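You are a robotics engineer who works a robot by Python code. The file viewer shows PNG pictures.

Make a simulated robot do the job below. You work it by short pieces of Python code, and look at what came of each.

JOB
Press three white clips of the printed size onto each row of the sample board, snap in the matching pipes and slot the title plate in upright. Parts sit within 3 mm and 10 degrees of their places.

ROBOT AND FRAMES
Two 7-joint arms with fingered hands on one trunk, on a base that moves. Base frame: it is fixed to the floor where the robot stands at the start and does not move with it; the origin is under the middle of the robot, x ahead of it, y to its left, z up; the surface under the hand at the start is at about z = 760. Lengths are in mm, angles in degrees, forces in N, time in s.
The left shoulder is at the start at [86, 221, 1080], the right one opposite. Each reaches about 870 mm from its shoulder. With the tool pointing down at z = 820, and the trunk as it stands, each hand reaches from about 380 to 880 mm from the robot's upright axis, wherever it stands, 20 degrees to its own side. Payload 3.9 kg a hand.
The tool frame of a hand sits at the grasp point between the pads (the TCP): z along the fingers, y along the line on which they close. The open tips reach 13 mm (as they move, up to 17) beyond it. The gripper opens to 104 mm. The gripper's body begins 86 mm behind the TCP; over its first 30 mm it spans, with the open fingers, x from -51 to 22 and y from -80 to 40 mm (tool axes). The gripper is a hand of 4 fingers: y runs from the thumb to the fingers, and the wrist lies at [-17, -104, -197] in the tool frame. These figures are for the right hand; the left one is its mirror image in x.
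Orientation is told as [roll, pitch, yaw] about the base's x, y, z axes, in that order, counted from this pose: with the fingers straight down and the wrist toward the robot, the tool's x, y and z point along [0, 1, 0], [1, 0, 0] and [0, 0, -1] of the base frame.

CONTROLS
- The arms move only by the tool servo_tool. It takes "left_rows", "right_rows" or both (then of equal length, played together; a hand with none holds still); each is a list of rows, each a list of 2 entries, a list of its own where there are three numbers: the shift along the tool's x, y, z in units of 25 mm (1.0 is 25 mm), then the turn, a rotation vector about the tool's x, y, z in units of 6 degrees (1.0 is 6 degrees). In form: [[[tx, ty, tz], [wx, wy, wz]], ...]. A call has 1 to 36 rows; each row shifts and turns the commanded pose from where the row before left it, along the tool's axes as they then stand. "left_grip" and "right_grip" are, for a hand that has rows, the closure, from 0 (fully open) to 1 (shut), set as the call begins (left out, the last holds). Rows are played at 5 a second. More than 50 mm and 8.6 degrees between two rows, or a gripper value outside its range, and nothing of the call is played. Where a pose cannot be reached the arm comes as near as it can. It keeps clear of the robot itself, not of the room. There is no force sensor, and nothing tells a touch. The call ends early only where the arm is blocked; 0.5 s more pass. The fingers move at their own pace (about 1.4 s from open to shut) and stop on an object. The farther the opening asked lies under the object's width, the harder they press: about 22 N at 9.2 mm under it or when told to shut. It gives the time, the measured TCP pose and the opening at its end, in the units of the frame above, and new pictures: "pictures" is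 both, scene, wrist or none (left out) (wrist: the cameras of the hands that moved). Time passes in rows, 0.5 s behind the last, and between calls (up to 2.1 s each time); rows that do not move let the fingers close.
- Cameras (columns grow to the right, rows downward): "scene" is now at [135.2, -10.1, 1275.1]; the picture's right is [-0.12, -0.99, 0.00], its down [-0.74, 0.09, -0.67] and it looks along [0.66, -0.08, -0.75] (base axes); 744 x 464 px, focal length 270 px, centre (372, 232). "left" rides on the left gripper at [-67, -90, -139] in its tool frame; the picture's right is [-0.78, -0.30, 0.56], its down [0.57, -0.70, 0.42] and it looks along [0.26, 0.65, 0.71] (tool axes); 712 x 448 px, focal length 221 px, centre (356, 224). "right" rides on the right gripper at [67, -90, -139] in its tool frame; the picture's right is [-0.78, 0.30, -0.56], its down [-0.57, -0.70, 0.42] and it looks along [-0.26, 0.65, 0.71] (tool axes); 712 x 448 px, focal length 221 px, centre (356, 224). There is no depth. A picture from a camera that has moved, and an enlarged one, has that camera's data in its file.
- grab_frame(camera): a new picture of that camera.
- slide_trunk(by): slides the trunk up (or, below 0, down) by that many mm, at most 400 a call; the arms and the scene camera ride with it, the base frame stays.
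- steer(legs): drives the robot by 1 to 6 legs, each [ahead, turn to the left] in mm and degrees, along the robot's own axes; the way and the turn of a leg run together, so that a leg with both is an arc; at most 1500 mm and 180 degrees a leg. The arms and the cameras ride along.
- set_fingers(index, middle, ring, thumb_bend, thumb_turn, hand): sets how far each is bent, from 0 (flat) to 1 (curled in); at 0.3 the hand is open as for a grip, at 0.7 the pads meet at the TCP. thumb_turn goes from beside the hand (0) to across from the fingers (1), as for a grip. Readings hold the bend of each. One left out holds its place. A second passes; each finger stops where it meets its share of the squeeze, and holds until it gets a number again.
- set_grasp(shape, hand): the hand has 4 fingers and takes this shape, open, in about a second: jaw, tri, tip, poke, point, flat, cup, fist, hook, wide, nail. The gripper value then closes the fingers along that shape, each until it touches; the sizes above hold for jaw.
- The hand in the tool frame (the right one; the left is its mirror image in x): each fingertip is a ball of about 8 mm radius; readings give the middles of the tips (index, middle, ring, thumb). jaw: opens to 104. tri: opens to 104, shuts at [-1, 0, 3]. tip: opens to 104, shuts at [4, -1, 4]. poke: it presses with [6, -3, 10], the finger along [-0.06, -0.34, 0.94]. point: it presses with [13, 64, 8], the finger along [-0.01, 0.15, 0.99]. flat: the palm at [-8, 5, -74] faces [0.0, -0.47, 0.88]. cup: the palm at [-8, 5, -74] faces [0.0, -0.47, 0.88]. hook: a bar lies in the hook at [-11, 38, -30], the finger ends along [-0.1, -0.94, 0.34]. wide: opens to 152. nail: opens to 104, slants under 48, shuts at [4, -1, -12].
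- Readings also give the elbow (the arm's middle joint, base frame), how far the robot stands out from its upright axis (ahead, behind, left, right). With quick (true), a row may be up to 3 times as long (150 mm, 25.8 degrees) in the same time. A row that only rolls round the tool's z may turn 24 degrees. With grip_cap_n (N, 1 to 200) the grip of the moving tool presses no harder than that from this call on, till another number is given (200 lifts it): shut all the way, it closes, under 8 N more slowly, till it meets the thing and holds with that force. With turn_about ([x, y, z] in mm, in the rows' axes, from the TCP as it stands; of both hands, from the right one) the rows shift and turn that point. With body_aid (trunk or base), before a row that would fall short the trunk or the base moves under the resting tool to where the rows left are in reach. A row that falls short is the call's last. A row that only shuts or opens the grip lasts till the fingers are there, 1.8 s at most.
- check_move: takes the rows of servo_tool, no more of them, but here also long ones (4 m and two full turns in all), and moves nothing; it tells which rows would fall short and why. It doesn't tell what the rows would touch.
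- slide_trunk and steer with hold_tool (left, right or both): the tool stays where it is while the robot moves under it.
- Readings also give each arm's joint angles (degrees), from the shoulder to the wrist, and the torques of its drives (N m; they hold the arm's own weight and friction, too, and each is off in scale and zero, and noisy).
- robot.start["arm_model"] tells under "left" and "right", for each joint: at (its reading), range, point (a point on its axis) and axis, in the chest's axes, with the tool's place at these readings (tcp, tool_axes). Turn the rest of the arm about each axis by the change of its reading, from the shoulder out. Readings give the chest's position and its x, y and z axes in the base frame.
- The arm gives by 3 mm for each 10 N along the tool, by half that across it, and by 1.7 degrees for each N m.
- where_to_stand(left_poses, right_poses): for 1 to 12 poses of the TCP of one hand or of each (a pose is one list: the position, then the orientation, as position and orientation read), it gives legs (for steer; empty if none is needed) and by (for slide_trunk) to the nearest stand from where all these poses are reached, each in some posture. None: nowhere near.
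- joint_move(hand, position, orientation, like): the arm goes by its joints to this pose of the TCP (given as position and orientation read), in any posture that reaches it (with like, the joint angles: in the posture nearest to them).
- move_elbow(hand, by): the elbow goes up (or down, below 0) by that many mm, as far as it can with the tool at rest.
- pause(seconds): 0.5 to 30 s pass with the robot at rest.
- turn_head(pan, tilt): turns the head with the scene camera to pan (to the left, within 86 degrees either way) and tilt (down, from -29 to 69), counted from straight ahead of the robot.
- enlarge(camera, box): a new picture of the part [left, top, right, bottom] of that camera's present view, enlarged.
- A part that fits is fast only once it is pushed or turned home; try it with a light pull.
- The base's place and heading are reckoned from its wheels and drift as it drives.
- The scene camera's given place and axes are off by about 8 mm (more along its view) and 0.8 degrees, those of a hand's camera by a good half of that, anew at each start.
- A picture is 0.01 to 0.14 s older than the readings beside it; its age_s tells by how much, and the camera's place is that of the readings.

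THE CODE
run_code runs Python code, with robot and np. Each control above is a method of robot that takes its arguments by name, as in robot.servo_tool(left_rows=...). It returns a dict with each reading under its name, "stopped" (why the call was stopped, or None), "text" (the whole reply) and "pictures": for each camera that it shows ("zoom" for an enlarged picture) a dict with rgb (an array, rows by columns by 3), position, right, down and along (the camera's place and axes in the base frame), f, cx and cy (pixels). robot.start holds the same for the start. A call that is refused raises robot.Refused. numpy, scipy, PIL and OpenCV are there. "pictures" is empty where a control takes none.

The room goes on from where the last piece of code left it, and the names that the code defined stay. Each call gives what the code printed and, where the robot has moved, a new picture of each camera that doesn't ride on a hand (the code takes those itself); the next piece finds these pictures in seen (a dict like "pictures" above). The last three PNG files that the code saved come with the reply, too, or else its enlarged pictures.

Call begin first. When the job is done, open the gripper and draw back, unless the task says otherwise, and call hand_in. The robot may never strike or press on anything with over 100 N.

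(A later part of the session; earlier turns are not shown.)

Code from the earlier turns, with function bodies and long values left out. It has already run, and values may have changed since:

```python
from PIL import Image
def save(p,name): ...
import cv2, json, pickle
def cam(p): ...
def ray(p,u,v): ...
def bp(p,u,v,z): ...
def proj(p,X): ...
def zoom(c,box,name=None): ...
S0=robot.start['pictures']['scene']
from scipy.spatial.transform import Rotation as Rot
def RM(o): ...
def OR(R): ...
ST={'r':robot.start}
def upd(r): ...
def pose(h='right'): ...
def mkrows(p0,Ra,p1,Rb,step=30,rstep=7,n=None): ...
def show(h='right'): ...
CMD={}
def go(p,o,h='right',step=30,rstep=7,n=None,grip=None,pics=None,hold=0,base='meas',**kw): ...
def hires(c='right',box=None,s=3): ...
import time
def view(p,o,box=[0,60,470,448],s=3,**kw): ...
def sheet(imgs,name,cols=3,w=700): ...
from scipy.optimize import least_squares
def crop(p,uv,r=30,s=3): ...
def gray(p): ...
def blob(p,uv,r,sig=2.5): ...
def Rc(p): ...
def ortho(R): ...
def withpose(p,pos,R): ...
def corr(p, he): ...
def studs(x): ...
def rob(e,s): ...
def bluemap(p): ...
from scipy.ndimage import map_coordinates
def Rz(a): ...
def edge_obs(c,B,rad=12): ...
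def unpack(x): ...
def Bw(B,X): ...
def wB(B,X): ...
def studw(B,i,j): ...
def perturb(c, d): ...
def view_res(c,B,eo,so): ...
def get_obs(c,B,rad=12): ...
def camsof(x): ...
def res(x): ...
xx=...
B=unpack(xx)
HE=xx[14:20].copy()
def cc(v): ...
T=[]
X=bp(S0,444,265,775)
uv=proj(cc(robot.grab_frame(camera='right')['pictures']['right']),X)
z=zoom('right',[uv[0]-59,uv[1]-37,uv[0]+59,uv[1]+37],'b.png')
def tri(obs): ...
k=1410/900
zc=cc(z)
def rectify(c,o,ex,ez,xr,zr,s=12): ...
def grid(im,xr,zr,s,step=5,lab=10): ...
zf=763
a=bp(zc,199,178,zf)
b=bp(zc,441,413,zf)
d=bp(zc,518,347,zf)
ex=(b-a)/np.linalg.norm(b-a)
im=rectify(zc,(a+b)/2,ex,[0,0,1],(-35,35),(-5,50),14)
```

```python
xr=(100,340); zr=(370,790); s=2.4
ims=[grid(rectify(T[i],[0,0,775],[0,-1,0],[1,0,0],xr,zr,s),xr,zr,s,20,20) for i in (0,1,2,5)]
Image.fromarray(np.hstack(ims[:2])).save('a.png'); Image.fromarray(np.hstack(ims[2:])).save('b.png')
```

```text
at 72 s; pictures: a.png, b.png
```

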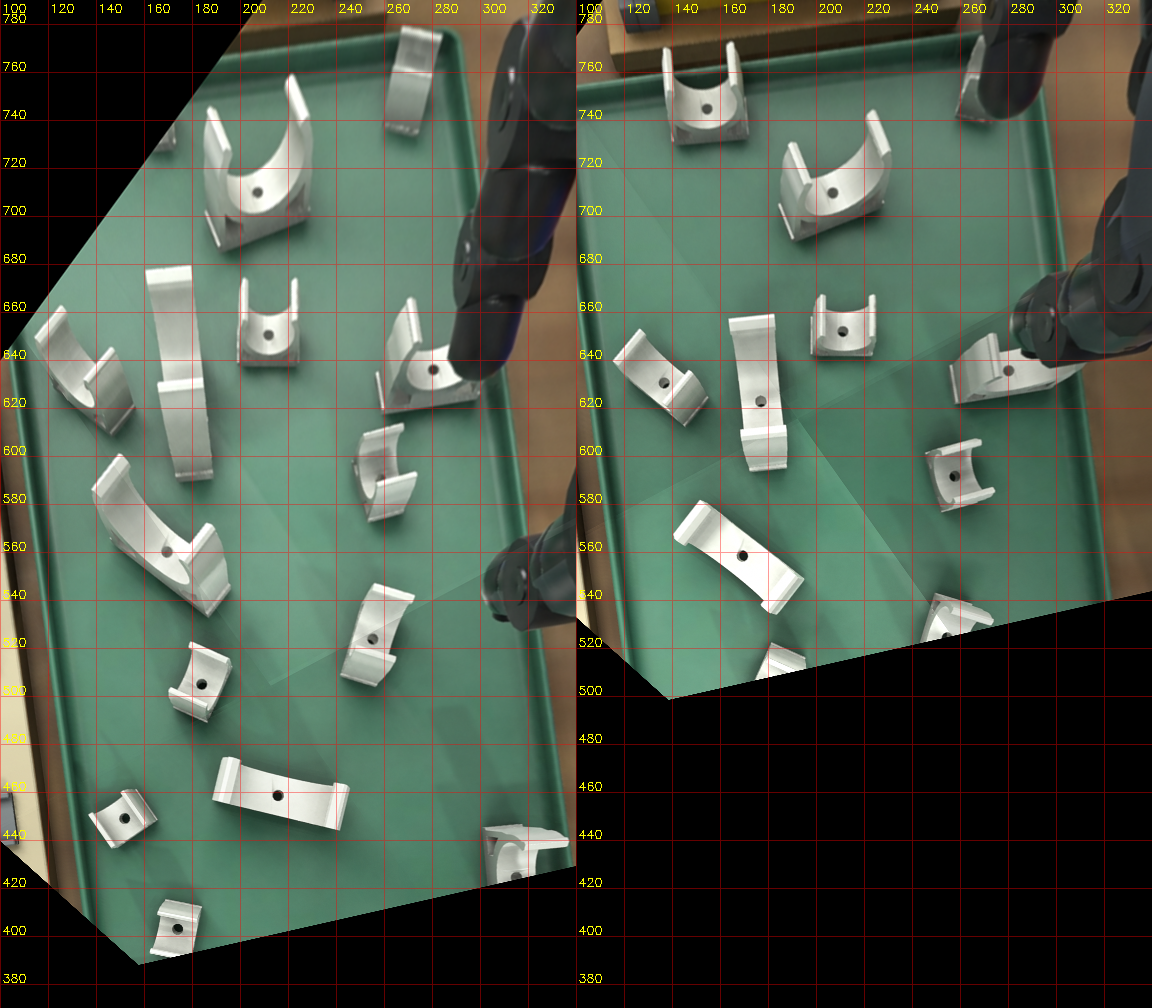

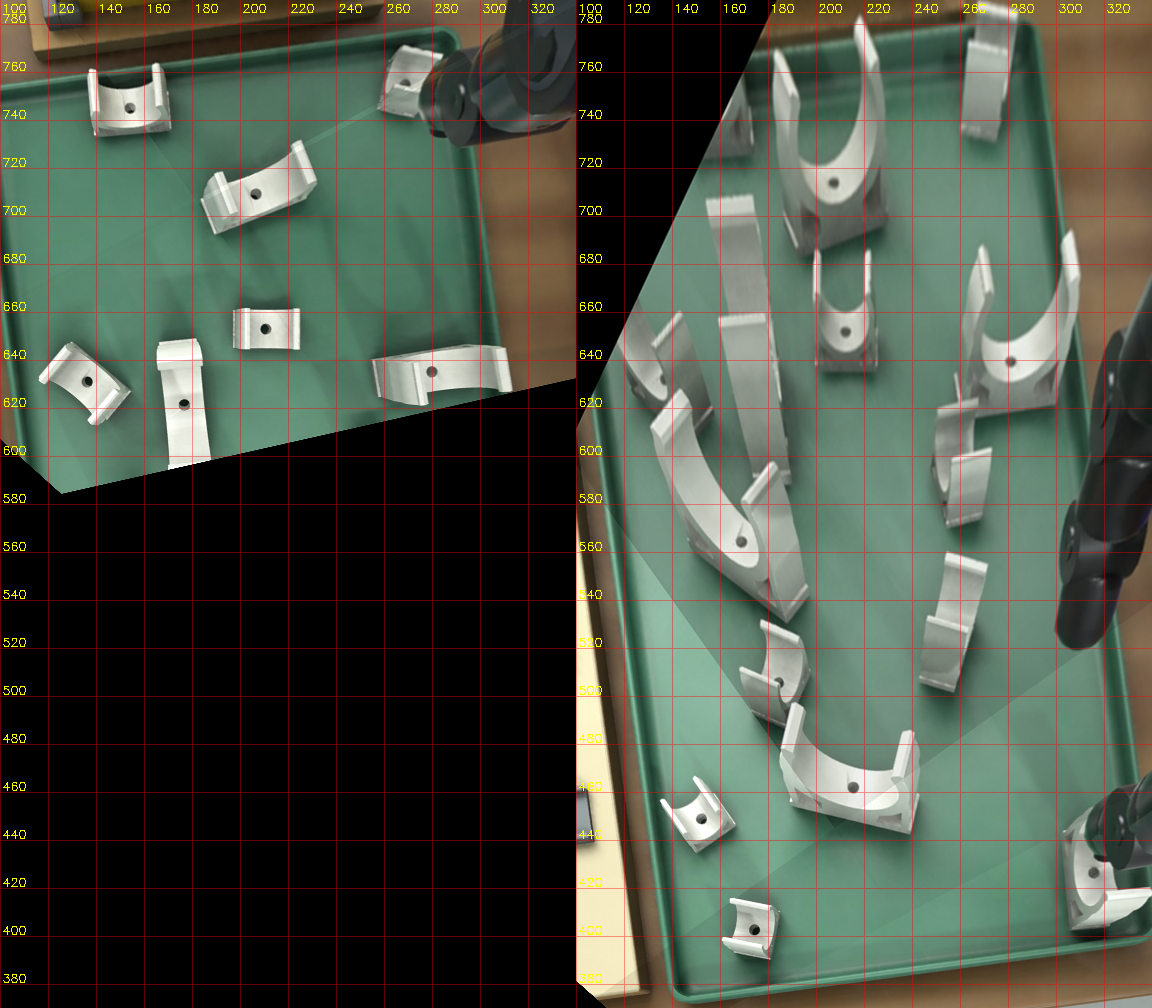

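```python
CL={1:[16,403,-174,-11],2:[16,449,-152,-56],3:[40,459,-215,77],4:[32,425,-315,6],5:[20,505,-184,-25],6:[25,524,-255,-15],7:[40,558,-169,51],8:[20,592,-258,14],9:[40,622,-176,4],10:[25,631,-136,47],11:[32,635,-280,-83],12:[20,653,-211,90],13:[32,709,-206,-69],14:[25,745,-154,-86],15:[16,755,-269,-10]}
# size params: Lh, hb, t(wall), hs(saddle), htop(above centre), W
SP={d:np.array([d*0.655+0.1,d*0.1+0.2,d*0.105,7+(d-16)*0.26,d*0.36,15+(d-16)/12]) for d in (16,20,25,32,40)}
def profile(d,sp):
    Lh,hb,t,hs,ht,W=sp; Ri=d/2+0.05; Ro=Ri+t; zc=hs+Ri; Lw=Lh-0.026*d
    a1=np.arcsin(0.565); pts=[(Lh,0),(Lh,hb),(Lw,hb),(Lw,zc-0.24*d),(Ro,zc-0.08*d),(Ro,zc+0.03*d)]
    zn=zc+Ri*0.565; a2=np.arcsin((zn-zc)/Ro)
    for a in np.linspace(0.06,a2,4)[1:]: pts.append((Ro*np.cos(a),zc+Ro*np.sin(a)))
    xo=Ro*np.cos(a2); xi=Ri*np.cos(a1); top=zc+ht
    pts+=[(xo,top-0.025*d),((xo+xi)/2+0.01*d,top),(xi+0.01*d,top-0.035*d)]
    for a in np.linspace(a1,-np.pi/2,12)[:-1]: pts.append((Ri*np.cos(a),zc+Ri*np.sin(a)))
    pts=np.array(pts); return np.vstack([pts,[[0,hs]],pts[::-1]*[-1,1]])
def edges3(d,sp):
    """list of segments (clip frame: x long axis, y width, z up)"""
    pr=profile(d,sp); W=sp[5]; n=len(pr); A=[];Bq=[];N1=[];N2=[]
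    e=np.roll(pr,-1,0)-pr; nr=np.stack([e[:,1],-e[:,0]],1); nr/=np.linalg.norm(nr,axis=1)[:,None]
    for i in range(n):
        p,q=pr[i],pr[(i+1)%n]; ni=[nr[i,0],0,nr[i,1]]
        for s in(-1,1):
            A.append([p[0],s*W/2,p[1]]);Bq.append([q[0],s*W/2,q[1]]);N1.append(ni);N2.append([0,s,0])
        A.append([p[0],-W/2,p[1]]);Bq.append([p[0],W/2,p[1]]);N1.append(ni);N2.append([nr[i-1,0],0,nr[i-1,1]])
    return map(np.array,(A,Bq,N1,N2))
from matplotlib.path import Path
def samples(d,sp,c,pos,R,ds=1.5,inner=False):
    A,Bq,N1,N2=edges3(d,sp); o=(c['position']-pos)@R
    m=(A+Bq)/2; f1=((o-m)*N1).sum(1)>0; f2=((o-m)*N2).sum(1)>0
    sil=f1^f2; sel=sil|(inner&f1&f2&((N1*N2).sum(1)<0.5))
    I=[];Tt=[]
    for i in np.where(sel)[0]:
        L=np.linalg.norm(Bq[i]-A[i]); k=max(1,int(round(L/ds)))
        for t in (np.arange(k)+.5)/k: I.append(i);Tt.append(t)
    I=np.array(I);Tt=np.array(Tt); X=A[I]+(Bq[I]-A[I])*Tt[:,None]
    dr=o-X; dr/=np.linalg.norm(dr,axis=1)[:,None]; path=Path(profile(d,sp)); W=sp[5]
    def hit(sg):
        ls=np.arange(0.5,70,0.5)*sg; Y=X[:,None,:]+dr[:,None,:]*ls[None,:,None]
        ins=np.abs(Y[...,1])<W/2-0.05; out=np.zeros(ins.shape,bool); out[ins]=path.contains_points(Y[ins][:,[0,2]]); return out.sum(1)>=1
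    vis=~hit(1); back=hit(-1)
    outer=sil[I]&~back
    keep=vis&(outer|inner)
    nout=np.where(f1[I][:,None],N2[I],N1[I])+np.where(f1[I][:,None],N1[I],N2[I])
    return I[keep],Tt[keep],nout[keep],outer[keep]
def white(c):
    if 'wh' not in c: c['wh']=cv2.GaussianBlur(np.asarray(c['rgb']).min(2).astype(np.float32),(0,0),0.8)
    return c['wh']
def match(d,sp,c,pos,R,rad,img=None,thr=4,inner=False,mask=None):
    if (pos-c['position'])@c['along']<30: return None
    I,Tt,no,outer=samples(d,sp,c,pos,R,inner=inner); A,Bq,_,_=edges3(d,sp)
    X=pos+(A[I]+(Bq[I]-A[I])*Tt[:,None])@R.T; uv=proj(c,X)
    t=proj(c,pos+Bq[I]@R.T)-proj(c,pos+A[I]@R.T); t/=np.linalg.norm(t,axis=1)[:,None]+1e-9
    n=np.stack([t[:,1],-t[:,0]],1); sg=np.sign(((proj(c,X+no@R.T*0.3)-uv)*n).sum(1)); n*=sg[:,None]
    g=white(c) if img is None else img; H,W=g.shape
    ok=(uv[:,0]>rad+2)&(uv[:,0]<W-rad-2)&(uv[:,1]>rad+2)&(uv[:,1]<H-rad-2)
    if mask is not None: ok&=~mask[np.clip(uv[:,1].astype(int),0,H-1),np.clip(uv[:,0].astype(int),0,W-1)]
    if ok.sum()<4: return None
    I,Tt,uv,n,t,outer=I[ok],Tt[ok],uv[ok],n[ok],t[ok],outer[ok]
    ts=np.arange(-rad,rad+.01,0.5)
    prof=np.mean([map_coordinates(g,[uv[:,1:2]-.5+ts*n[:,1:2]+k*t[:,1:2],uv[:,0:1]-.5+ts*n[:,0:1]+k*t[:,0:1]],order=1,mode='nearest') for k in(-1,0,1)],0)
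    gr=-np.gradient(prof,axis=1)*2; gr[~outer]=np.abs(gr[~outer])
    sc=gr*np.exp(-0.5*(ts/(rad*0.8))**2); i=np.clip(sc.argmax(1),1,len(ts)-2); ar=np.arange(len(i))
    a,b,cc_=gr[ar,i-1],gr[ar,i],gr[ar,i+1]; off=np.clip(0.5*(a-cc_)/(a-2*b+cc_-1e-6),-1,1)*0.5
    good=b>thr
    return dict(I=I[good],T=Tt[good],uv=(uv+n*(ts[i]+off)[:,None])[good],n=n[good],tot=len(I))
def mres(d,sp,c,pos,R,m,E=None):
    A,Bq=E if E is not None else list(edges3(d,sp))[:2]
    X=pos+(A[m['I']]+(Bq[m['I']]-A[m['I']])*m['T'][:,None])@R.T
    return ((proj(c,X)-m['uv'])*m['n']).sum(1)
def drawclip(im,d,c,pos,R,col=(255,0,0),sp=None,off=(0,0),s=1):
    sp=SP[d] if sp is None else sp
    if (pos-c['position'])@c['along']<30: return
    I,Tt,no,outer=samples(d,sp,c,pos,R,ds=0.7,inner=True); A,Bq,_,_=edges3(d,sp)
    for u in (proj(c,pos+(A[I]+(Bq[I]-A[I])*Tt[:,None])@R.T)-off)*s:
        cv2.circle(im,(int(u[0]),int(u[1])),0 if s<2 else 1,col,-1)
im=T[5]['rgb'].copy()
for k,(d,x,y,a) in CL.items(): drawclip(im,d,T[5],np.array([x,y,764.]),Rz(a))
Image.fromarray(im[:800,350:1200]).resize((1700,1600)).save('a.png')
```

```text
Traceback (most recent call last):
  File "code18", line 24, in <module>
    from matplotlib.path import Path
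ModuleNotFoundError: No module named 'matplotlib'
at 72 s; pictures: none, as the robot has not moved
```

```python
class Path:
    def __init__(s,pr):
        s.m=np.zeros((700,800),np.uint8); cv2.fillPoly(s.m,[np.int32(np.round((pr+[40,5])*10))],1); s.m=cv2.erode(s.m,np.ones((3,3),np.uint8))
    def contains_points(s,P):
        q=np.int32(np.round((P+[40,5])*10)); return s.m[np.clip(q[:,1],0,699),np.clip(q[:,0],0,799)]>0
def samples(d,sp,c,pos,R,ds=1.5,inner=False):
    A,Bq,N1,N2=edges3(d,sp); o=(c['position']-pos)@R
    m=(A+Bq)/2; f1=((o-m)*N1).sum(1)>0; f2=((o-m)*N2).sum(1)>0
    sil=f1^f2; sel=sil|(inner&f1&f2&((N1*N2).sum(1)<0.5))
    I=[];Tt=[]
    for i in np.where(sel)[0]:
        L=np.linalg.norm(Bq[i]-A[i]); k=max(1,int(round(L/ds)))
        for t in (np.arange(k)+.5)/k: I.append(i);Tt.append(t)
    I=np.array(I);Tt=np.array(Tt); X=A[I]+(Bq[I]-A[I])*Tt[:,None]
    dr=o-X; dr/=np.linalg.norm(dr,axis=1)[:,None]; path=Path(profile(d,sp)); W=sp[5]
    def hit(sg):
        ls=np.arange(0.5,70,0.5)*sg; Y=X[:,None,:]+dr[:,None,:]*ls[None,:,None]
        ins=np.abs(Y[...,1])<W/2-0.05; out=np.zeros(ins.shape,bool); out[ins]=path.contains_points(Y[ins][:,[0,2]]); return out.sum(1)>=1
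    vis=~hit(1); back=hit(-1)
    outer=sil[I]&~back
    keep=vis&(outer|inner)
    nout=N1[I]+N2[I]
    return I[keep],Tt[keep],nout[keep],outer[keep]
def white(c):
    if 'wh' not in c: c['wh']=cv2.GaussianBlur(np.asarray(c['rgb']).min(2).astype(np.float32),(0,0),0.8)
    return c['wh']
def match(d,sp,c,pos,R,rad,img=None,thr=4,inner=False,mask=None):
    if (pos-c['position'])@c['along']<30: return None
    I,Tt,no,outer=samples(d,sp,c,pos,R,inner=inner); A,Bq,_,_=edges3(d,sp)
    X=pos+(A[I]+(Bq[I]-A[I])*Tt[:,None])@R.T; uv=proj(c,X)
    t=proj(c,pos+Bq[I]@R.T)-proj(c,pos+A[I]@R.T); t/=np.linalg.norm(t,axis=1)[:,None]+1e-9
    n=np.stack([t[:,1],-t[:,0]],1); sg=np.sign(((proj(c,X+no@R.T*0.3)-uv)*n).sum(1)); n*=sg[:,None]
    g=white(c) if img is None else img; H,W=g.shape
    ok=(uv[:,0]>rad+2)&(uv[:,0]<W-rad-2)&(uv[:,1]>rad+2)&(uv[:,1]<H-rad-2)
    if mask is not None: ok&=~mask[np.clip(uv[:,1].astype(int),0,H-1),np.clip(uv[:,0].astype(int),0,W-1)]
    if ok.sum()<4: return None
    I,Tt,uv,n,t,outer=I[ok],Tt[ok],uv[ok],n[ok],t[ok],outer[ok]
    ts=np.arange(-rad,rad+.01,0.5)
    prof=np.mean([map_coordinates(g,[uv[:,1:2]-.5+ts*n[:,1:2]+k*t[:,1:2],uv[:,0:1]-.5+ts*n[:,0:1]+k*t[:,0:1]],order=1,mode='nearest') for k in(-1,0,1)],0)
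    gr=-np.gradient(prof,axis=1)*2; gr[~outer]=np.abs(gr[~outer])
    sc=gr*np.exp(-0.5*(ts/(rad*0.8))**2); i=np.clip(sc.argmax(1),1,len(ts)-2); ar=np.arange(len(i))
    a,b,cc_=gr[ar,i-1],gr[ar,i],gr[ar,i+1]; off=np.clip(0.5*(a-cc_)/(a-2*b+cc_-1e-6),-1,1)*0.5
    good=b>thr
    if good.sum()<4: return None
    return dict(I=I[good],T=Tt[good],uv=(uv+n*(ts[i]+off)[:,None])[good],n=n[good],tot=len(I))
def mres(d,sp,c,pos,R,m,E=None):
    A,Bq=E if E is not None else list(edges3(d,sp))[:2]
    X=pos+(A[m['I']]+(Bq[m['I']]-A[m['I']])*m['T'][:,None])@R.T
    return ((proj(c,X)-m['uv'])*m['n']).sum(1)
def drawclip(im,d,c,pos,R,col=(255,0,0),sp=None,off=(0,0),s=1):
    sp=SP[d] if sp is None else sp
    if (pos-c['position'])@c['along']<30: return
    I,Tt,no,outer=samples(d,sp,c,pos,R,ds=0.7,inner=True); A,Bq,_,_=edges3(d,sp)
    for u in (proj(c,pos+(A[I]+(Bq[I]-A[I])*Tt[:,None])@R.T)-off)*s:
        if abs(u).max()<1e4: cv2.circle(im,(int(u[0]),int(u[1])),0 if s<2 else 1,col,-1)
im=cv2.resize(T[5]['rgb'][:800,350:1200],None,fx=2,fy=2)
for k,(d,x,y,a) in CL.items(): drawclip(im,d,T[5],np.array([x,y,764.]),Rz(a),off=(350,0),s=2)
Image.fromarray(im).save('a.png')
```

```text
at 72 s; pictures: a.png
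```

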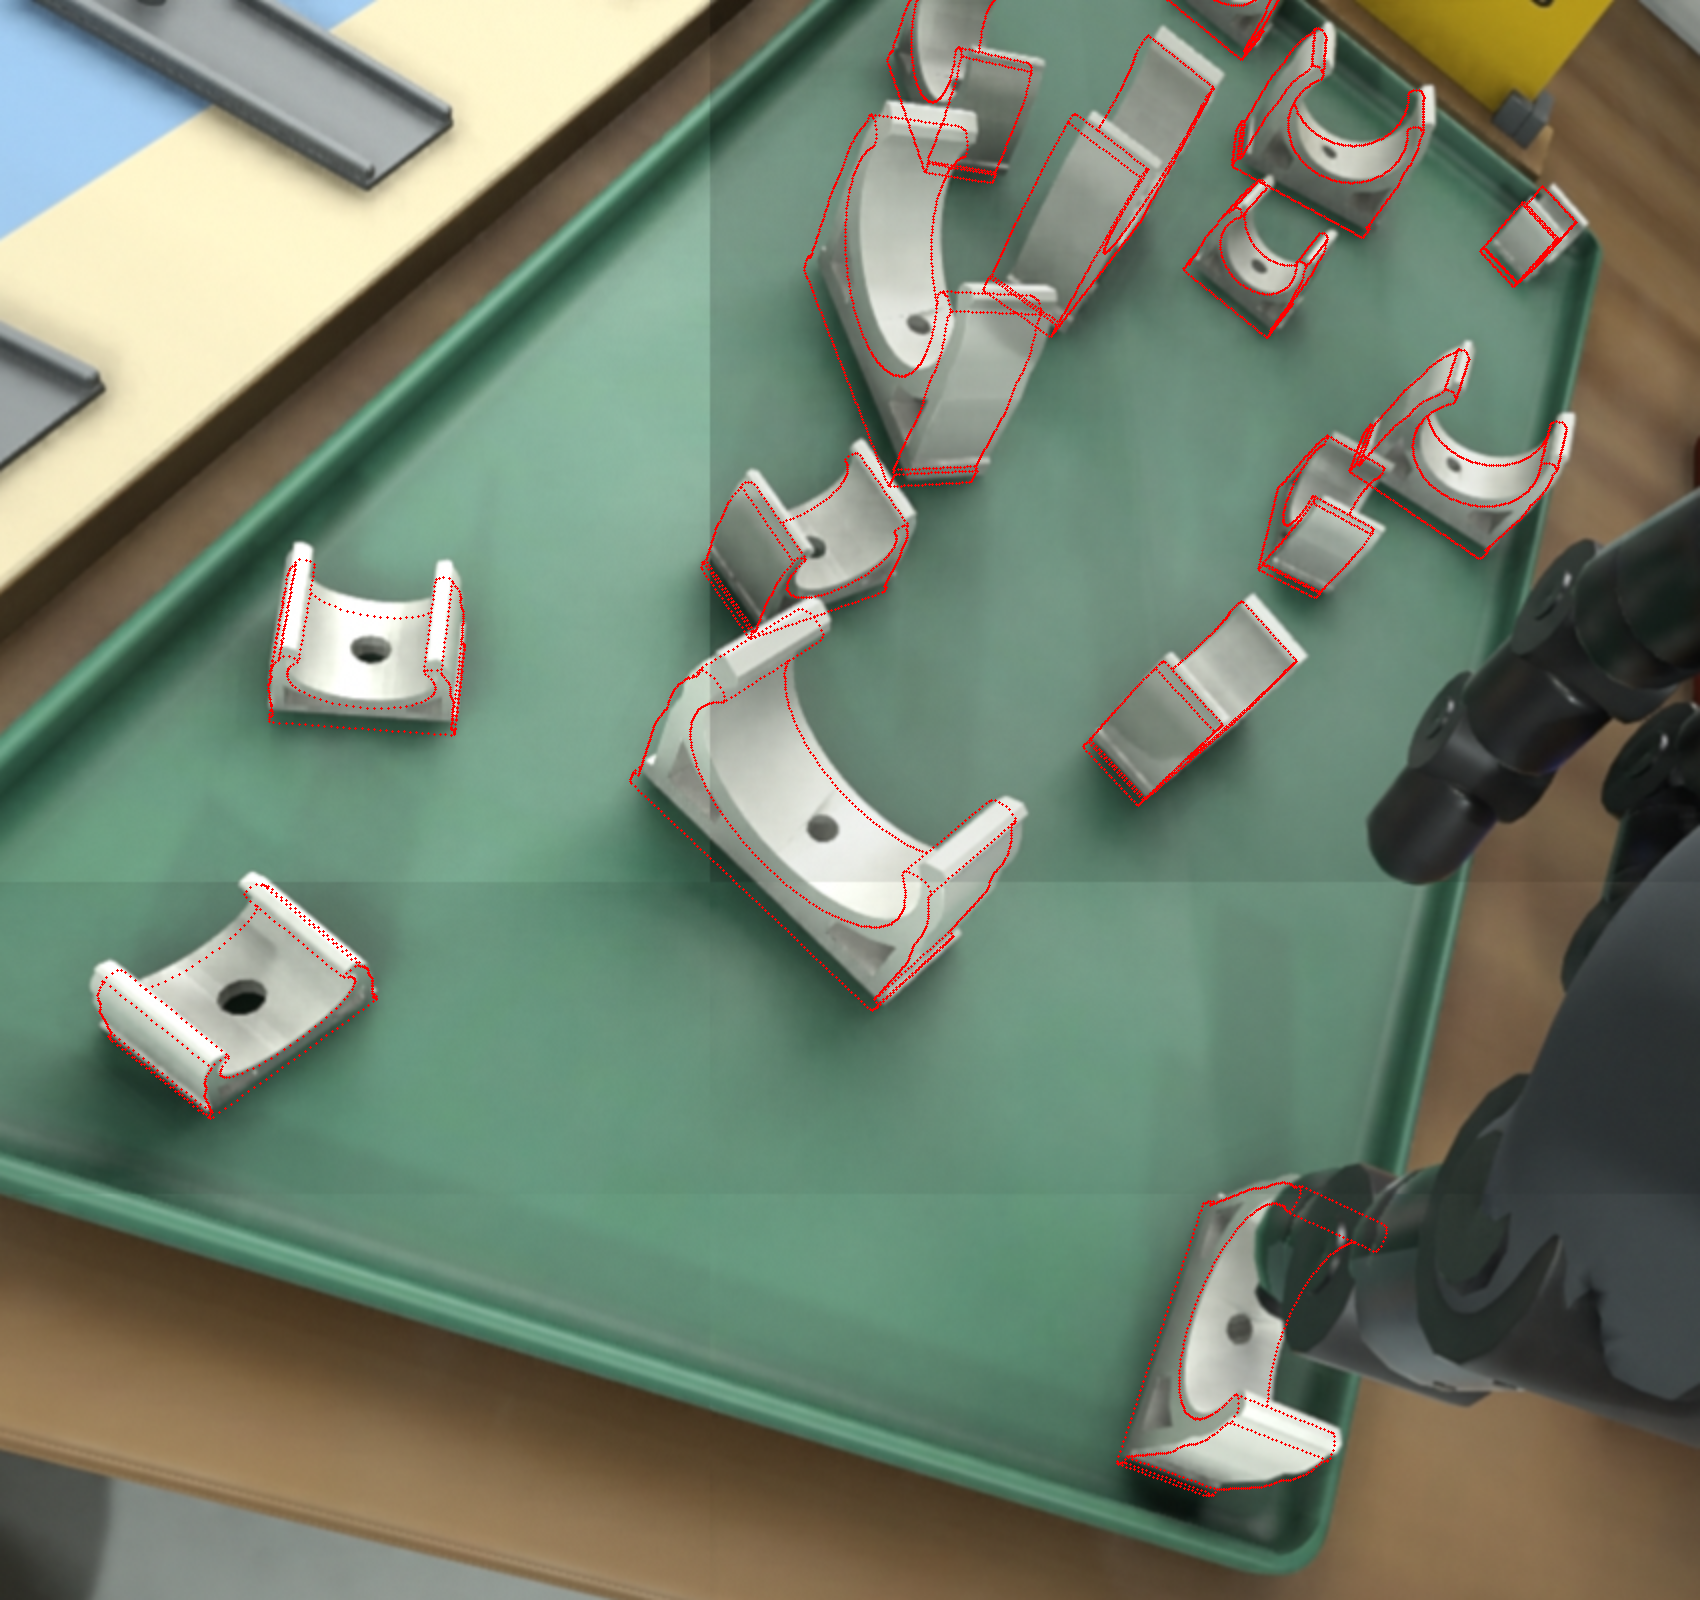

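```python
DS=(16,20,25,32,40); keys=list(CL)
def darkmask(c):
    a=np.asarray(c['rgb']).astype(np.float32); m=(a.max(2)<85)&((a[...,1]-a[...,0])<14)
    m=cv2.morphologyEx(m.astype(np.uint8),cv2.MORPH_OPEN,np.ones((15,15),np.uint8)); return cv2.dilate(m,np.ones((21,21),np.uint8))>0
for t_ in T: white(t_); t_['mask']=darkmask(t_); bluemap(t_); blob(t_,(100,100),5)
y=np.concatenate([np.array([CL[k][1:] for k in keys],float).ravel(),[764.5],np.concatenate([SP[d] for d in DS]),np.zeros(6*len(T))]); y0=y.copy()
def un(y): return {k:(np.array([y[3*i],y[3*i+1],y[45]]),Rz(y[3*i+2])) for i,k in enumerate(keys)},{d:y[46+6*i:52+6*i] for i,d in enumerate(DS)},[perturb(t_,y[76+6*i:82+6*i]) for i,t_ in enumerate(T)]
def res(y):
    Ps,sp,C=un(y); E={d:list(edges3(d,sp[d]))[:2] for d in DS}
    out=[rob(mres(CL[k][0],None,C[n],*Ps[k],m,E[CL[k][0]]),1.0)*0.7 for n,k,m in M]
    out+=[view_res(c,B,*OB[n])*0.7 for n,c in enumerate(C)]
    return np.concatenate(out+[(y[76:].reshape(-1,6)/np.array([.7,.7,.7,.1,.1,.1])).ravel(),(y[46:76]-y0[46:76])/1.0])
t0=time.time()
for rad in (10,6,4):
    Ps,sp,C=un(y); M=[]; OB=[get_obs(c,B,8) for c in C]
    for n,c in enumerate(C):
        for k in keys:
            m=match(CL[k][0],sp[CL[k][0]],c,*Ps[k],rad,mask=c['mask'])
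            if m: M.append((n,k,m))
    y=least_squares(res,y,max_nfev=8).x; print(time.time()-t0)
Ps,sp,C=un(y); print(y[45]); print(y[76:].reshape(-1,6))
for d in DS: print(d,sp[d])
for i,k in enumerate(keys): print(k,CL[k][0],y[3*i:3*i+3])
im=cv2.resize(T[5]['rgb'][:800,350:1200],None,fx=2,fy=2)
for k in keys: drawclip(im,CL[k][0],C[5],*Ps[k],sp=sp[CL[k][0]],off=(350,0),s=2)
Image.fromarray(im).save('a.png')
```

```text
4.573316335678101
10.582293510437012
19.04944920539856
767.4216609590477
[[ 1.05 -1.09 -0.16 -0.02  0.    0.  ]
 [ 0.05 -1.83 -0.35  0.    0.02  0.02]
 [-0.86 -2.29 -0.4   0.03 -0.03  0.02]
 [-1.36 -1.12 -0.16  0.01  0.05  0.06]
 [ 1.09 -1.14  0.19  0.06  0.01  0.  ]
 [ 0.94 -0.69 -1.06 -0.05  0.06  0.01]]
16 [10.47  1.99  1.61  5.62  5.84 15.87]
20 [13.11  2.47  2.03  6.74  7.36 15.88]
25 [16.4   2.8   2.6   8.57  8.96 15.89]
32 [20.72  3.3   3.34 10.53 11.51 16.08]
40 [26.11  4.48  4.15 13.41 14.83 15.95]
1 16 [ 403.75 -174.67  -11.17]
2 16 [ 450.18 -152.5   -55.18]
3 40 [ 459.63 -216.55   76.48]
4 32 [ 426.12 -314.71    5.48]
5 20 [ 506.28 -184.96  -23.92]
6 25 [ 524.63 -256.06  -16.62]
7 40 [ 558.6  -171.41   52.01]
8 20 [ 591.88 -259.75   14.82]
9 40 [ 621.37 -178.85    6.06]
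10 25 [ 630.36 -138.59   50.1 ]
11 32 [ 634.74 -280.63  -80.83]
12 20 [ 652.27 -212.82   89.67]
13 32 [ 707.77 -208.33  -68.5 ]
14 25 [ 743.86 -156.37  -84.92]
15 16 [ 754.92 -271.54  -13.31]
at 72 s; pictures: a.png
```

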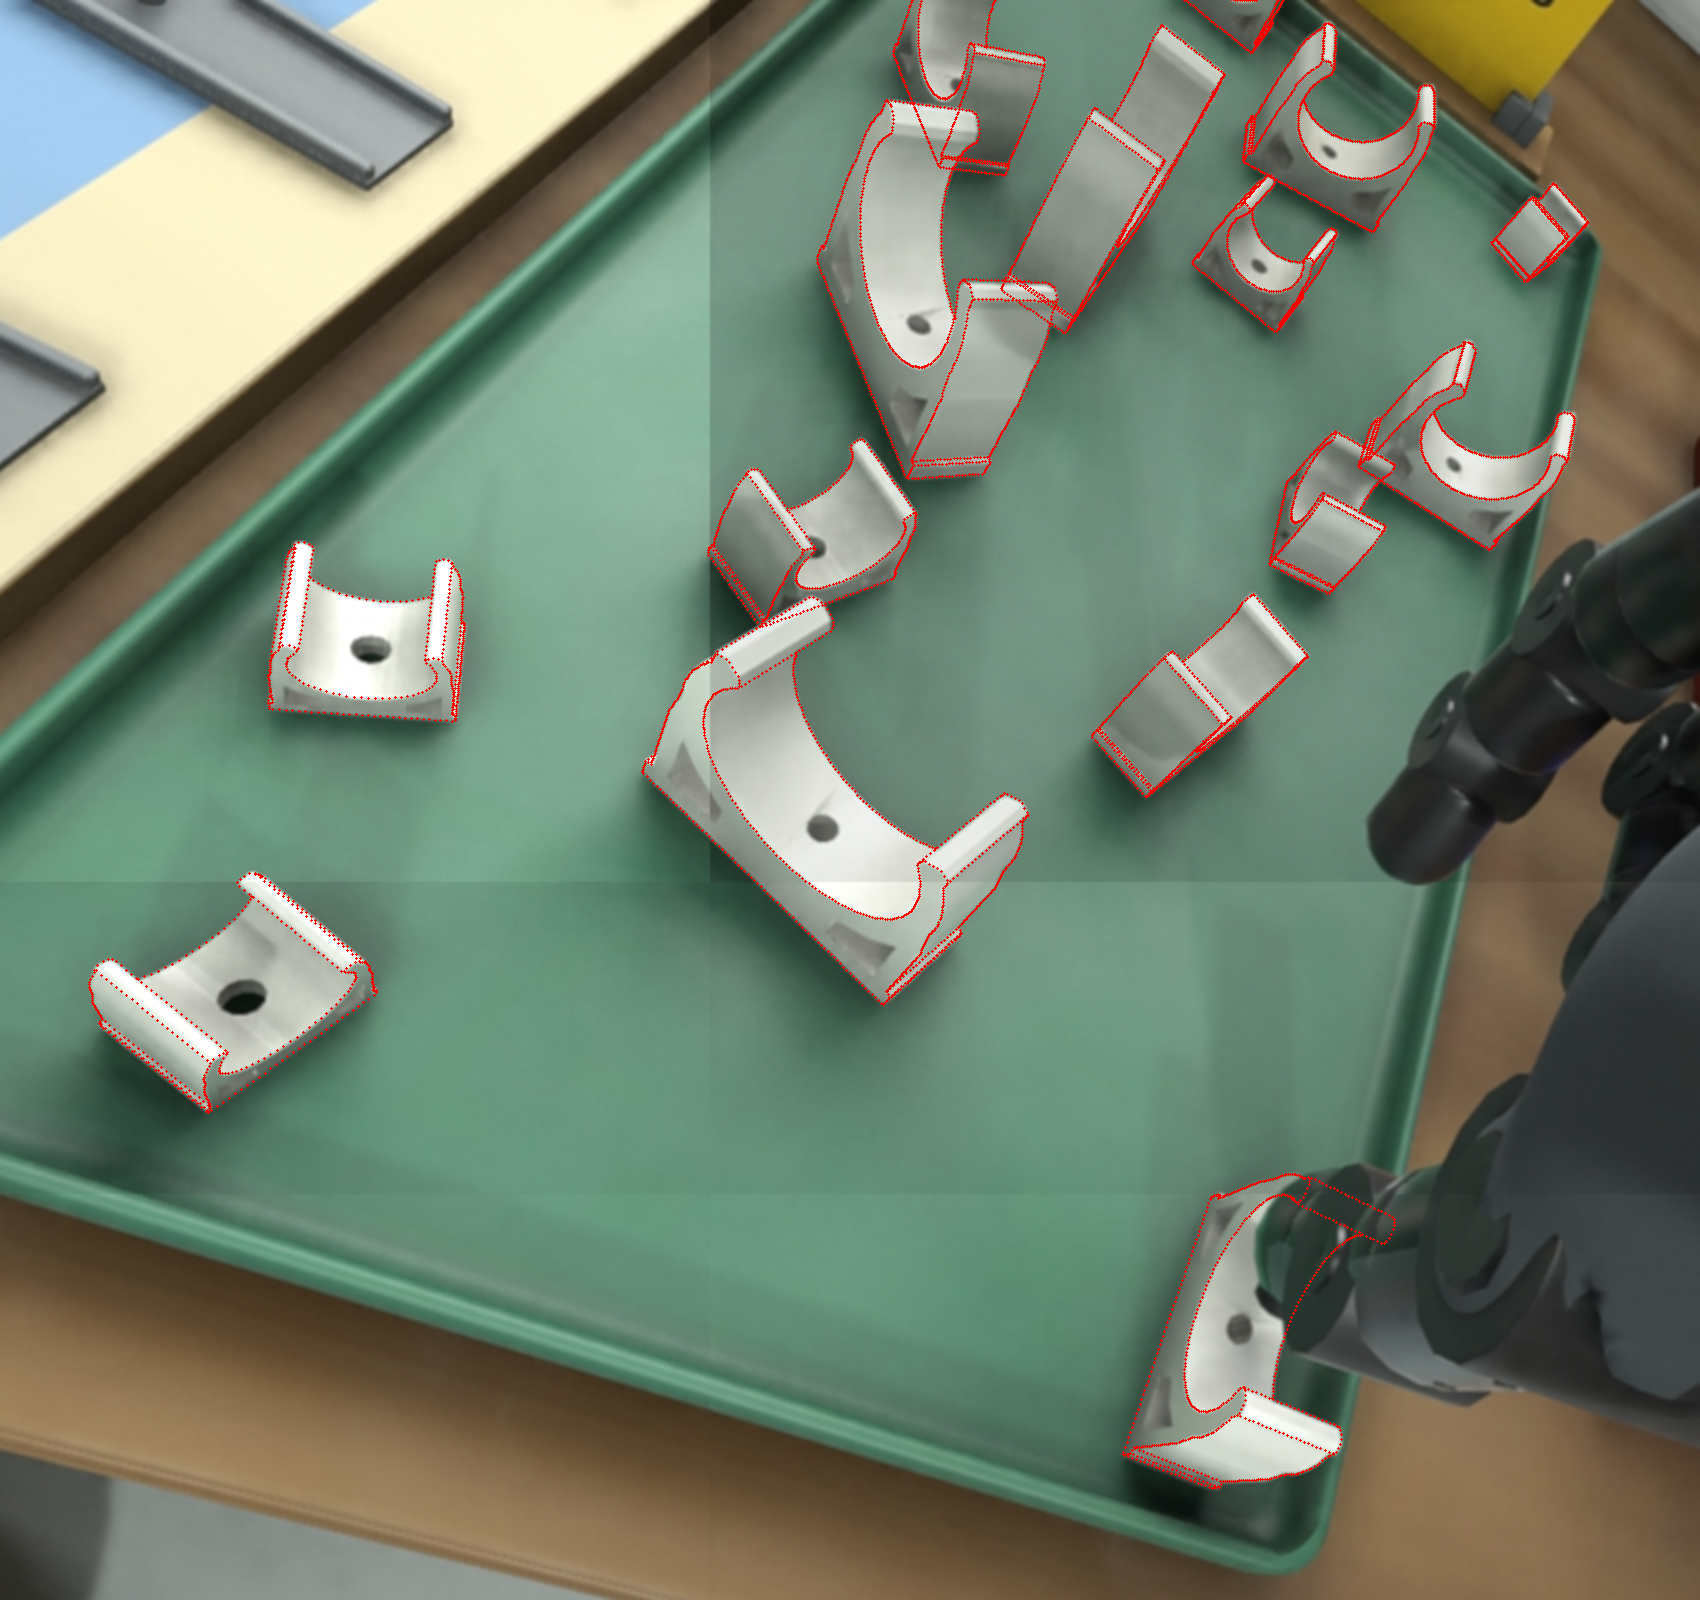

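```python
for k in keys: CL[k]=[CL[k][0]]+list(y[3*keys.index(k):3*keys.index(k)+3])
ZF=y[45]
SP={d:np.array([0.653*d,0.112*d,0.103*d,0.338*d,0.367*d,15.95]) for d in DS}
go([480,-260,950],[0,0,0],base='cmd'); show()
Rt=Rot.from_euler('y',15,degrees=True).as_matrix()@RM([0,0,90])
p0,Ra=pose(); c=robot.check_move(right_rows=mkrows(p0,Ra,[500,-40,1100],Rt,n=12)); print(c['text'][:300])
go([500,-40,1100],Rt,base='cmd',grip=0.75); upd(robot.pause(seconds=1)); show()
r=robot.grab_frame(camera='scene'); sc=r['pictures']['scene']; p0,Ra=pose(); uv=proj(sc,p0-Ra[:,2]*50); print(uv)
zs=zoom('scene',[uv[0]-120,uv[1]-75,uv[0]+120,uv[1]+75])
im=rectify(zs,p0,-Ra[:,1],-Ra[:,2],(-100,130),(-25,150),5); Image.fromarray(grid(im,(-100,130),(-25,150),5,10,20)).save('a.png')
zr_=cc(zoom('right',[290,200,408,360]))
im=zr_['rgb'].copy()
for f in ST['r']['right_fingertips']:
    X=p0+Ra@np.array(f); u=proj(zr_,X); rr=8*zr_['f']/((X-zr_['position'])@zr_['along']); cv2.circle(im,tuple(np.int32(u)),int(rr),(255,0,0),1)
Image.fromarray(im).resize((1424,896)).save('b.png'); print(ST['r']['right_fingertips'])
```

```text
t 72.6 right [459.9, -281.5, 880.6] [0.4, 0.2, 0.1] w 42.1 q [-3.0, 146.8, -18.6, 143.8, 41.8, -16.1, 102.9] elb [106.8, -389.9, 1307.9]
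right hand would fall short: row 11, 12 (row 11: joint 1, 2 at its end (1 is at the shoulder); short by 27.0 mm and 7.0 degrees; another posture of the arm reaches the last pose; with body_aid the robot looks for a place from which the rows are in reach)
right fingertips at the last pose, as now ben
t 76.4 right [477.4, -79.9, 1018.4] [14.0, 0.9, 82.5] w 26.3 q [-66.2, 146.7, 86.5, 95.5, 150.5, -68.4, -35.9] elb [244.3, -392.3, 1222.6]
[391.06 143.22]
[[8.7, 20.8, 4.4], [-10.5, -2.4, -45.9], [-30.0, -7.1, -54.1], [0.0, -22.6, 3.1]]
at 76 s; pictures: scene, a.png, b.png
```

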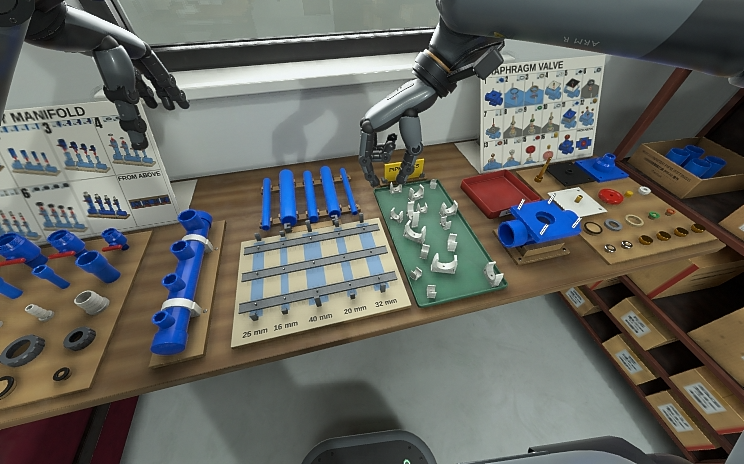

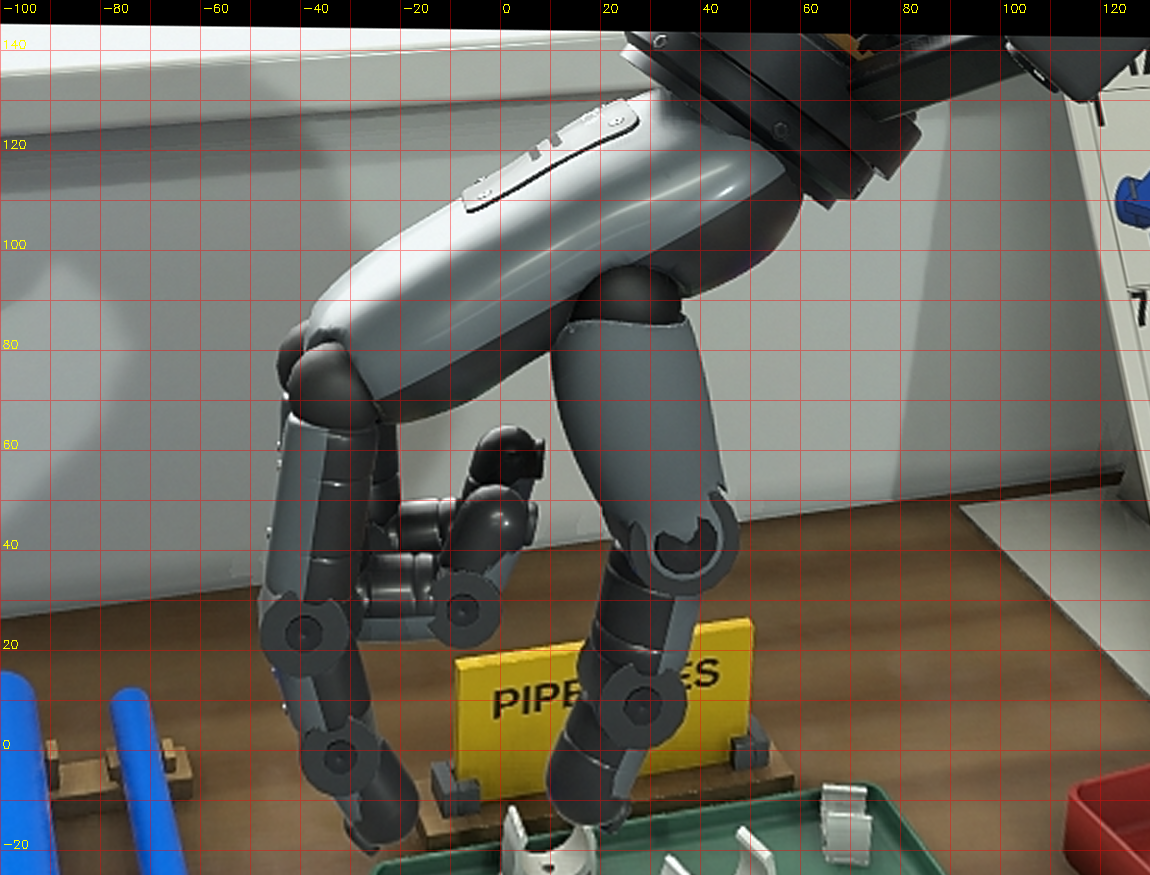

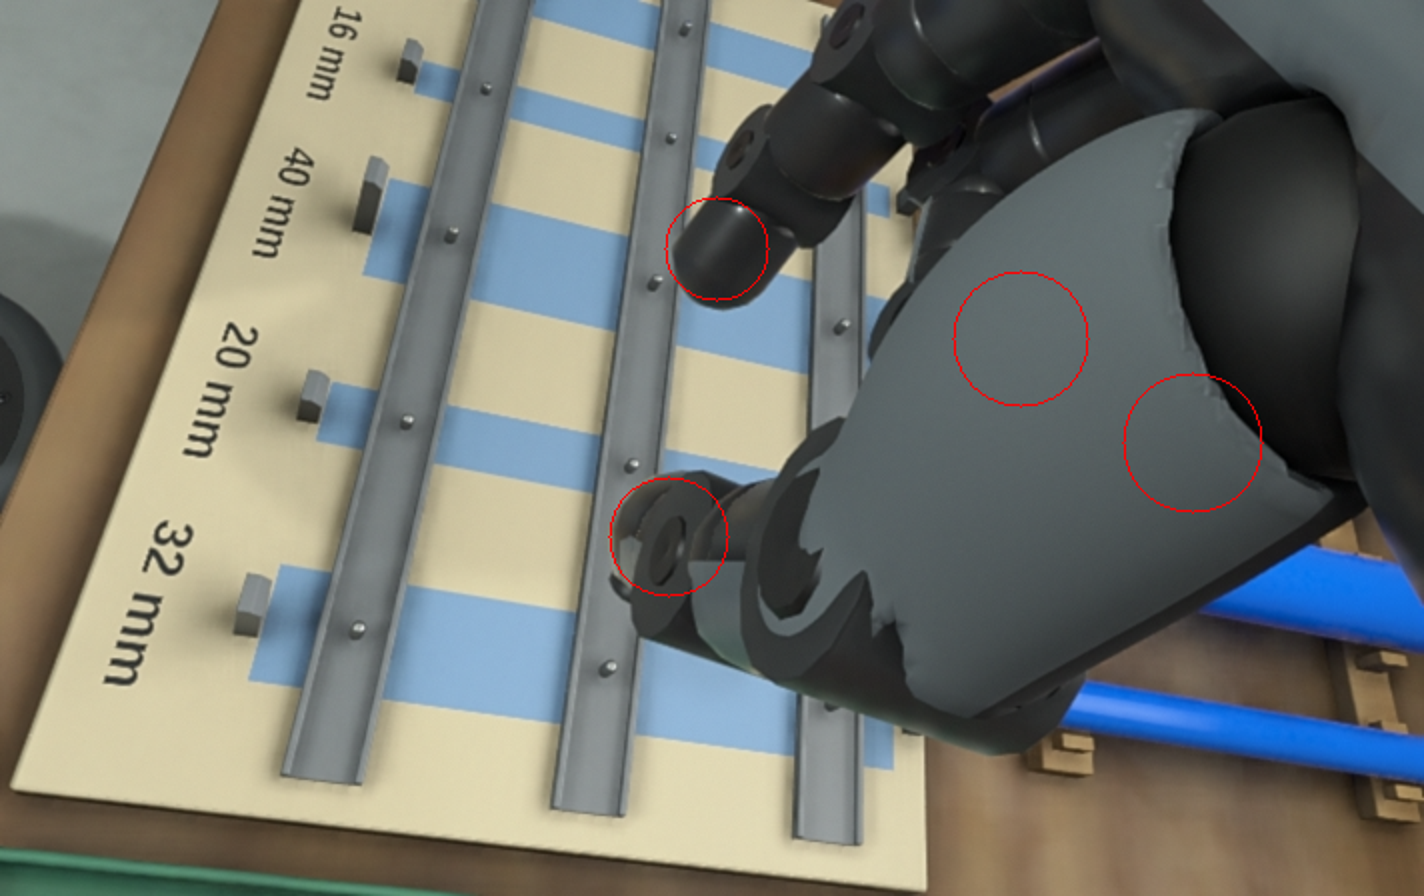

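```python
QG=[72,52,-58,100,105,-66,-28]
r=upd(robot.joint_move(hand='right',position=[540,-60,990],orientation=[0,0,80],like=QG)); show(); print(r['text'][-700:])
class Short(Exception): pass
def go(p,o,h='right',step=30,rstep=7,n=None,grip=None,pics=None,hold=0,base='cmd',check=True,**kw):
    p0,Ra=pose(h) if (base=='meas' or h not in CMD) else CMD[h]
    Rb=RM(o) if np.ndim(o)==1 else np.array(o); p=np.array(p,float)
    rows=mkrows(p0,Ra,p,Rb,step,rstep,n)+[[[0,0,0],[0,0,0]]]*hold
    big=np.linalg.norm(p-p0)>25 or Rot.from_matrix(Ra.T@Rb).magnitude()>0.1
    if check and big:
        c=robot.check_move(**{h+'_rows':rows if len(rows)<=36 else mkrows(p0,Ra,p,Rb,n=36)})
        if 'every row is in reach' not in c['text']: raise Short(c['text'][:500])
    for i in range(0,len(rows),36):
        a={h+'_rows':rows[i:i+36]}; a.update(kw)
        if grip is not None: a[h+'_grip']=grip
        if pics and i+36>=len(rows): a['pictures']=pics
        r=upd(robot.servo_tool(**a))
        if r.get('stopped') or 'short' in r['text']:
            CMD.pop(h,None); raise Short(str(r.get('stopped'))+' | '+' '.join(l for l in r['text'].split('\n') if 'short' in l or 'stop' in l))
    CMD[h]=(p,Rb)
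    return r
CMD['right']=(np.array([540,-60,990.]),RM([0,0,80]))
# fingertip table vs grip
TIPS=[]
for g in [0.35,0.45,0.55,0.62,0.7,0.76,0.82,0.9]:
    r=go(*CMD['right'],grip=g,hold=2); TIPS.append((g,r['right_gripper_width'],r['right_fingertips'][0],r['right_fingertips'][3])); print(TIPS[-1],r['right_bend'])
show()
```

```text
t 81.1 right [540.2, -58.7, 989.1] [0.0, -0.1, 80.0] w 26.3 q [73.4, 63.2, -49.2, 108.9, 108.5, -70.3, -18.5] elb [304.5, -415.3, 1104.3]
t_position: [540.2, -58.7, 989.1]
right_orientation: [0.0, -0.1, 80.0]
right_gripper_width: 26.3
right_shape: tip
right_bend: [0.61, 0.93, 0.95, 0.6, 1.0]
right_fingertips: [[8.7, 20.8, 4.4], [-10.5, -2.4, -45.9], [-30.0, -7.1, -54.1], [0.0, -22.6, 3.1]]
right_joint angles: [73.4, 63.2, -49.2, 108.9, 108.5, -70.3, -18.5]
right_joint torques: [17.03, 4.75, 8.61, 0.46, -0.56, 0.68, 0.0]
right_elbow: [304.5, -415.3, 1104.3]
trunk travel left (down, up): [-525.0, 415.0]
robot x, y, heading: [-1.3, 2.9, 0.0]
stands out: [612.0, 235.0, 507.0, 487.0]
chest position: [-0.4, -0.2, 1071.7]
chest axes: [[1.0, -0.0001, -0.0002], [0.0001, 1.0, -0.0003], [0.0002, 0.0003, 1.0]]
head pan, tilt: [-6.8, 48.2]
(0.35, 65.8, [10.3, 39.9, 4.1], [0.4, -42.9, 3.6]) [0.45, 0.93, 0.95, 0.45, 0.99]
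(0.45, 57.8, [9.9, 36.1, 4.2], [0.2, -36.3, 2.3]) [0.48, 0.93, 0.95, 0.48, 1.0]
(0.55, 46.2, [8.4, 29.5, 3.9], [0.3, -31.8, 2.9]) [0.53, 0.93, 0.95, 0.52, 1.0]
(0.62, 40.3, [9.2, 27.2, 3.4], [-0.6, -28.1, 3.2]) [0.55, 0.93, 0.95, 0.55, 1.0]
(0.7, 29.0, [9.6, 22.0, 4.4], [0.0, -25.6, 2.8]) [0.58, 0.93, 0.95, 0.58, 1.0]
(0.76, 24.5, [8.5, 18.3, 4.0], [0.6, -21.1, 3.6]) [0.61, 0.93, 0.95, 0.6, 1.0]
(0.82, 20.3, [7.5, 16.1, 4.7], [-0.2, -17.0, 1.8]) [0.64, 0.93, 0.95, 0.63, 1.0]
(0.9, 10.4, [7.6, 12.3, 4.3], [-0.1, -14.6, 3.3]) [0.67, 0.93, 0.95, 0.66, 1.0]
t 91.4 right [540.1, -58.8, 989.0] [0.0, -0.2, 80.1] w 10.4 q [73.4, 63.2, -49.2, 109.0, 108.5, -70.2, -18.6] elb [304.5, -415.3, 1104.3]
at 91 s; pictures: scene
```

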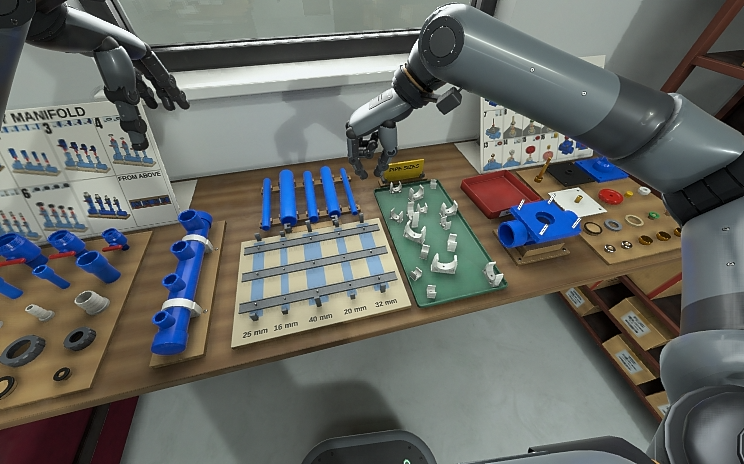

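```python
TC=C
xr=(125,200); zr=(362,425); s=6
rows_=[]
for zz in (772,776,780):
    rows_.append(np.hstack([grid(rectify(TC[i],[0,0,zz],[0,-1,0],[1,0,0],xr,zr,s),xr,zr,s,5,10) for i in (4,5)]))
Image.fromarray(np.vstack(rows_)).save('a.png')
# rail end section: vertical plane through the rail's right end
VC=camsof(xx)
ims=[]
for n in (4,0):
    ims.append(grid(rectify(VC[n],B['o'],B['R'][:,0],B['R'][:,1],(-30,30),(-185,-125),10),(-30,30),(-185,-125),10,5,10))
ims.append(grid(rectify(TC[5],B['o'],B['R'][:,0],B['R'][:,1],(-105,-45),(-185,-125),10),(-105,-45),(-185,-125),10,5,10))
Image.fromarray(np.hstack(ims)).save('b.png')
Image.fromarray(TC[5]['rgb'][80:260,140:420]).resize((1120,720),Image.BICUBIC).save('c.png')
```

```text
at 91 s; pictures: a.png, b.png, c.png
```

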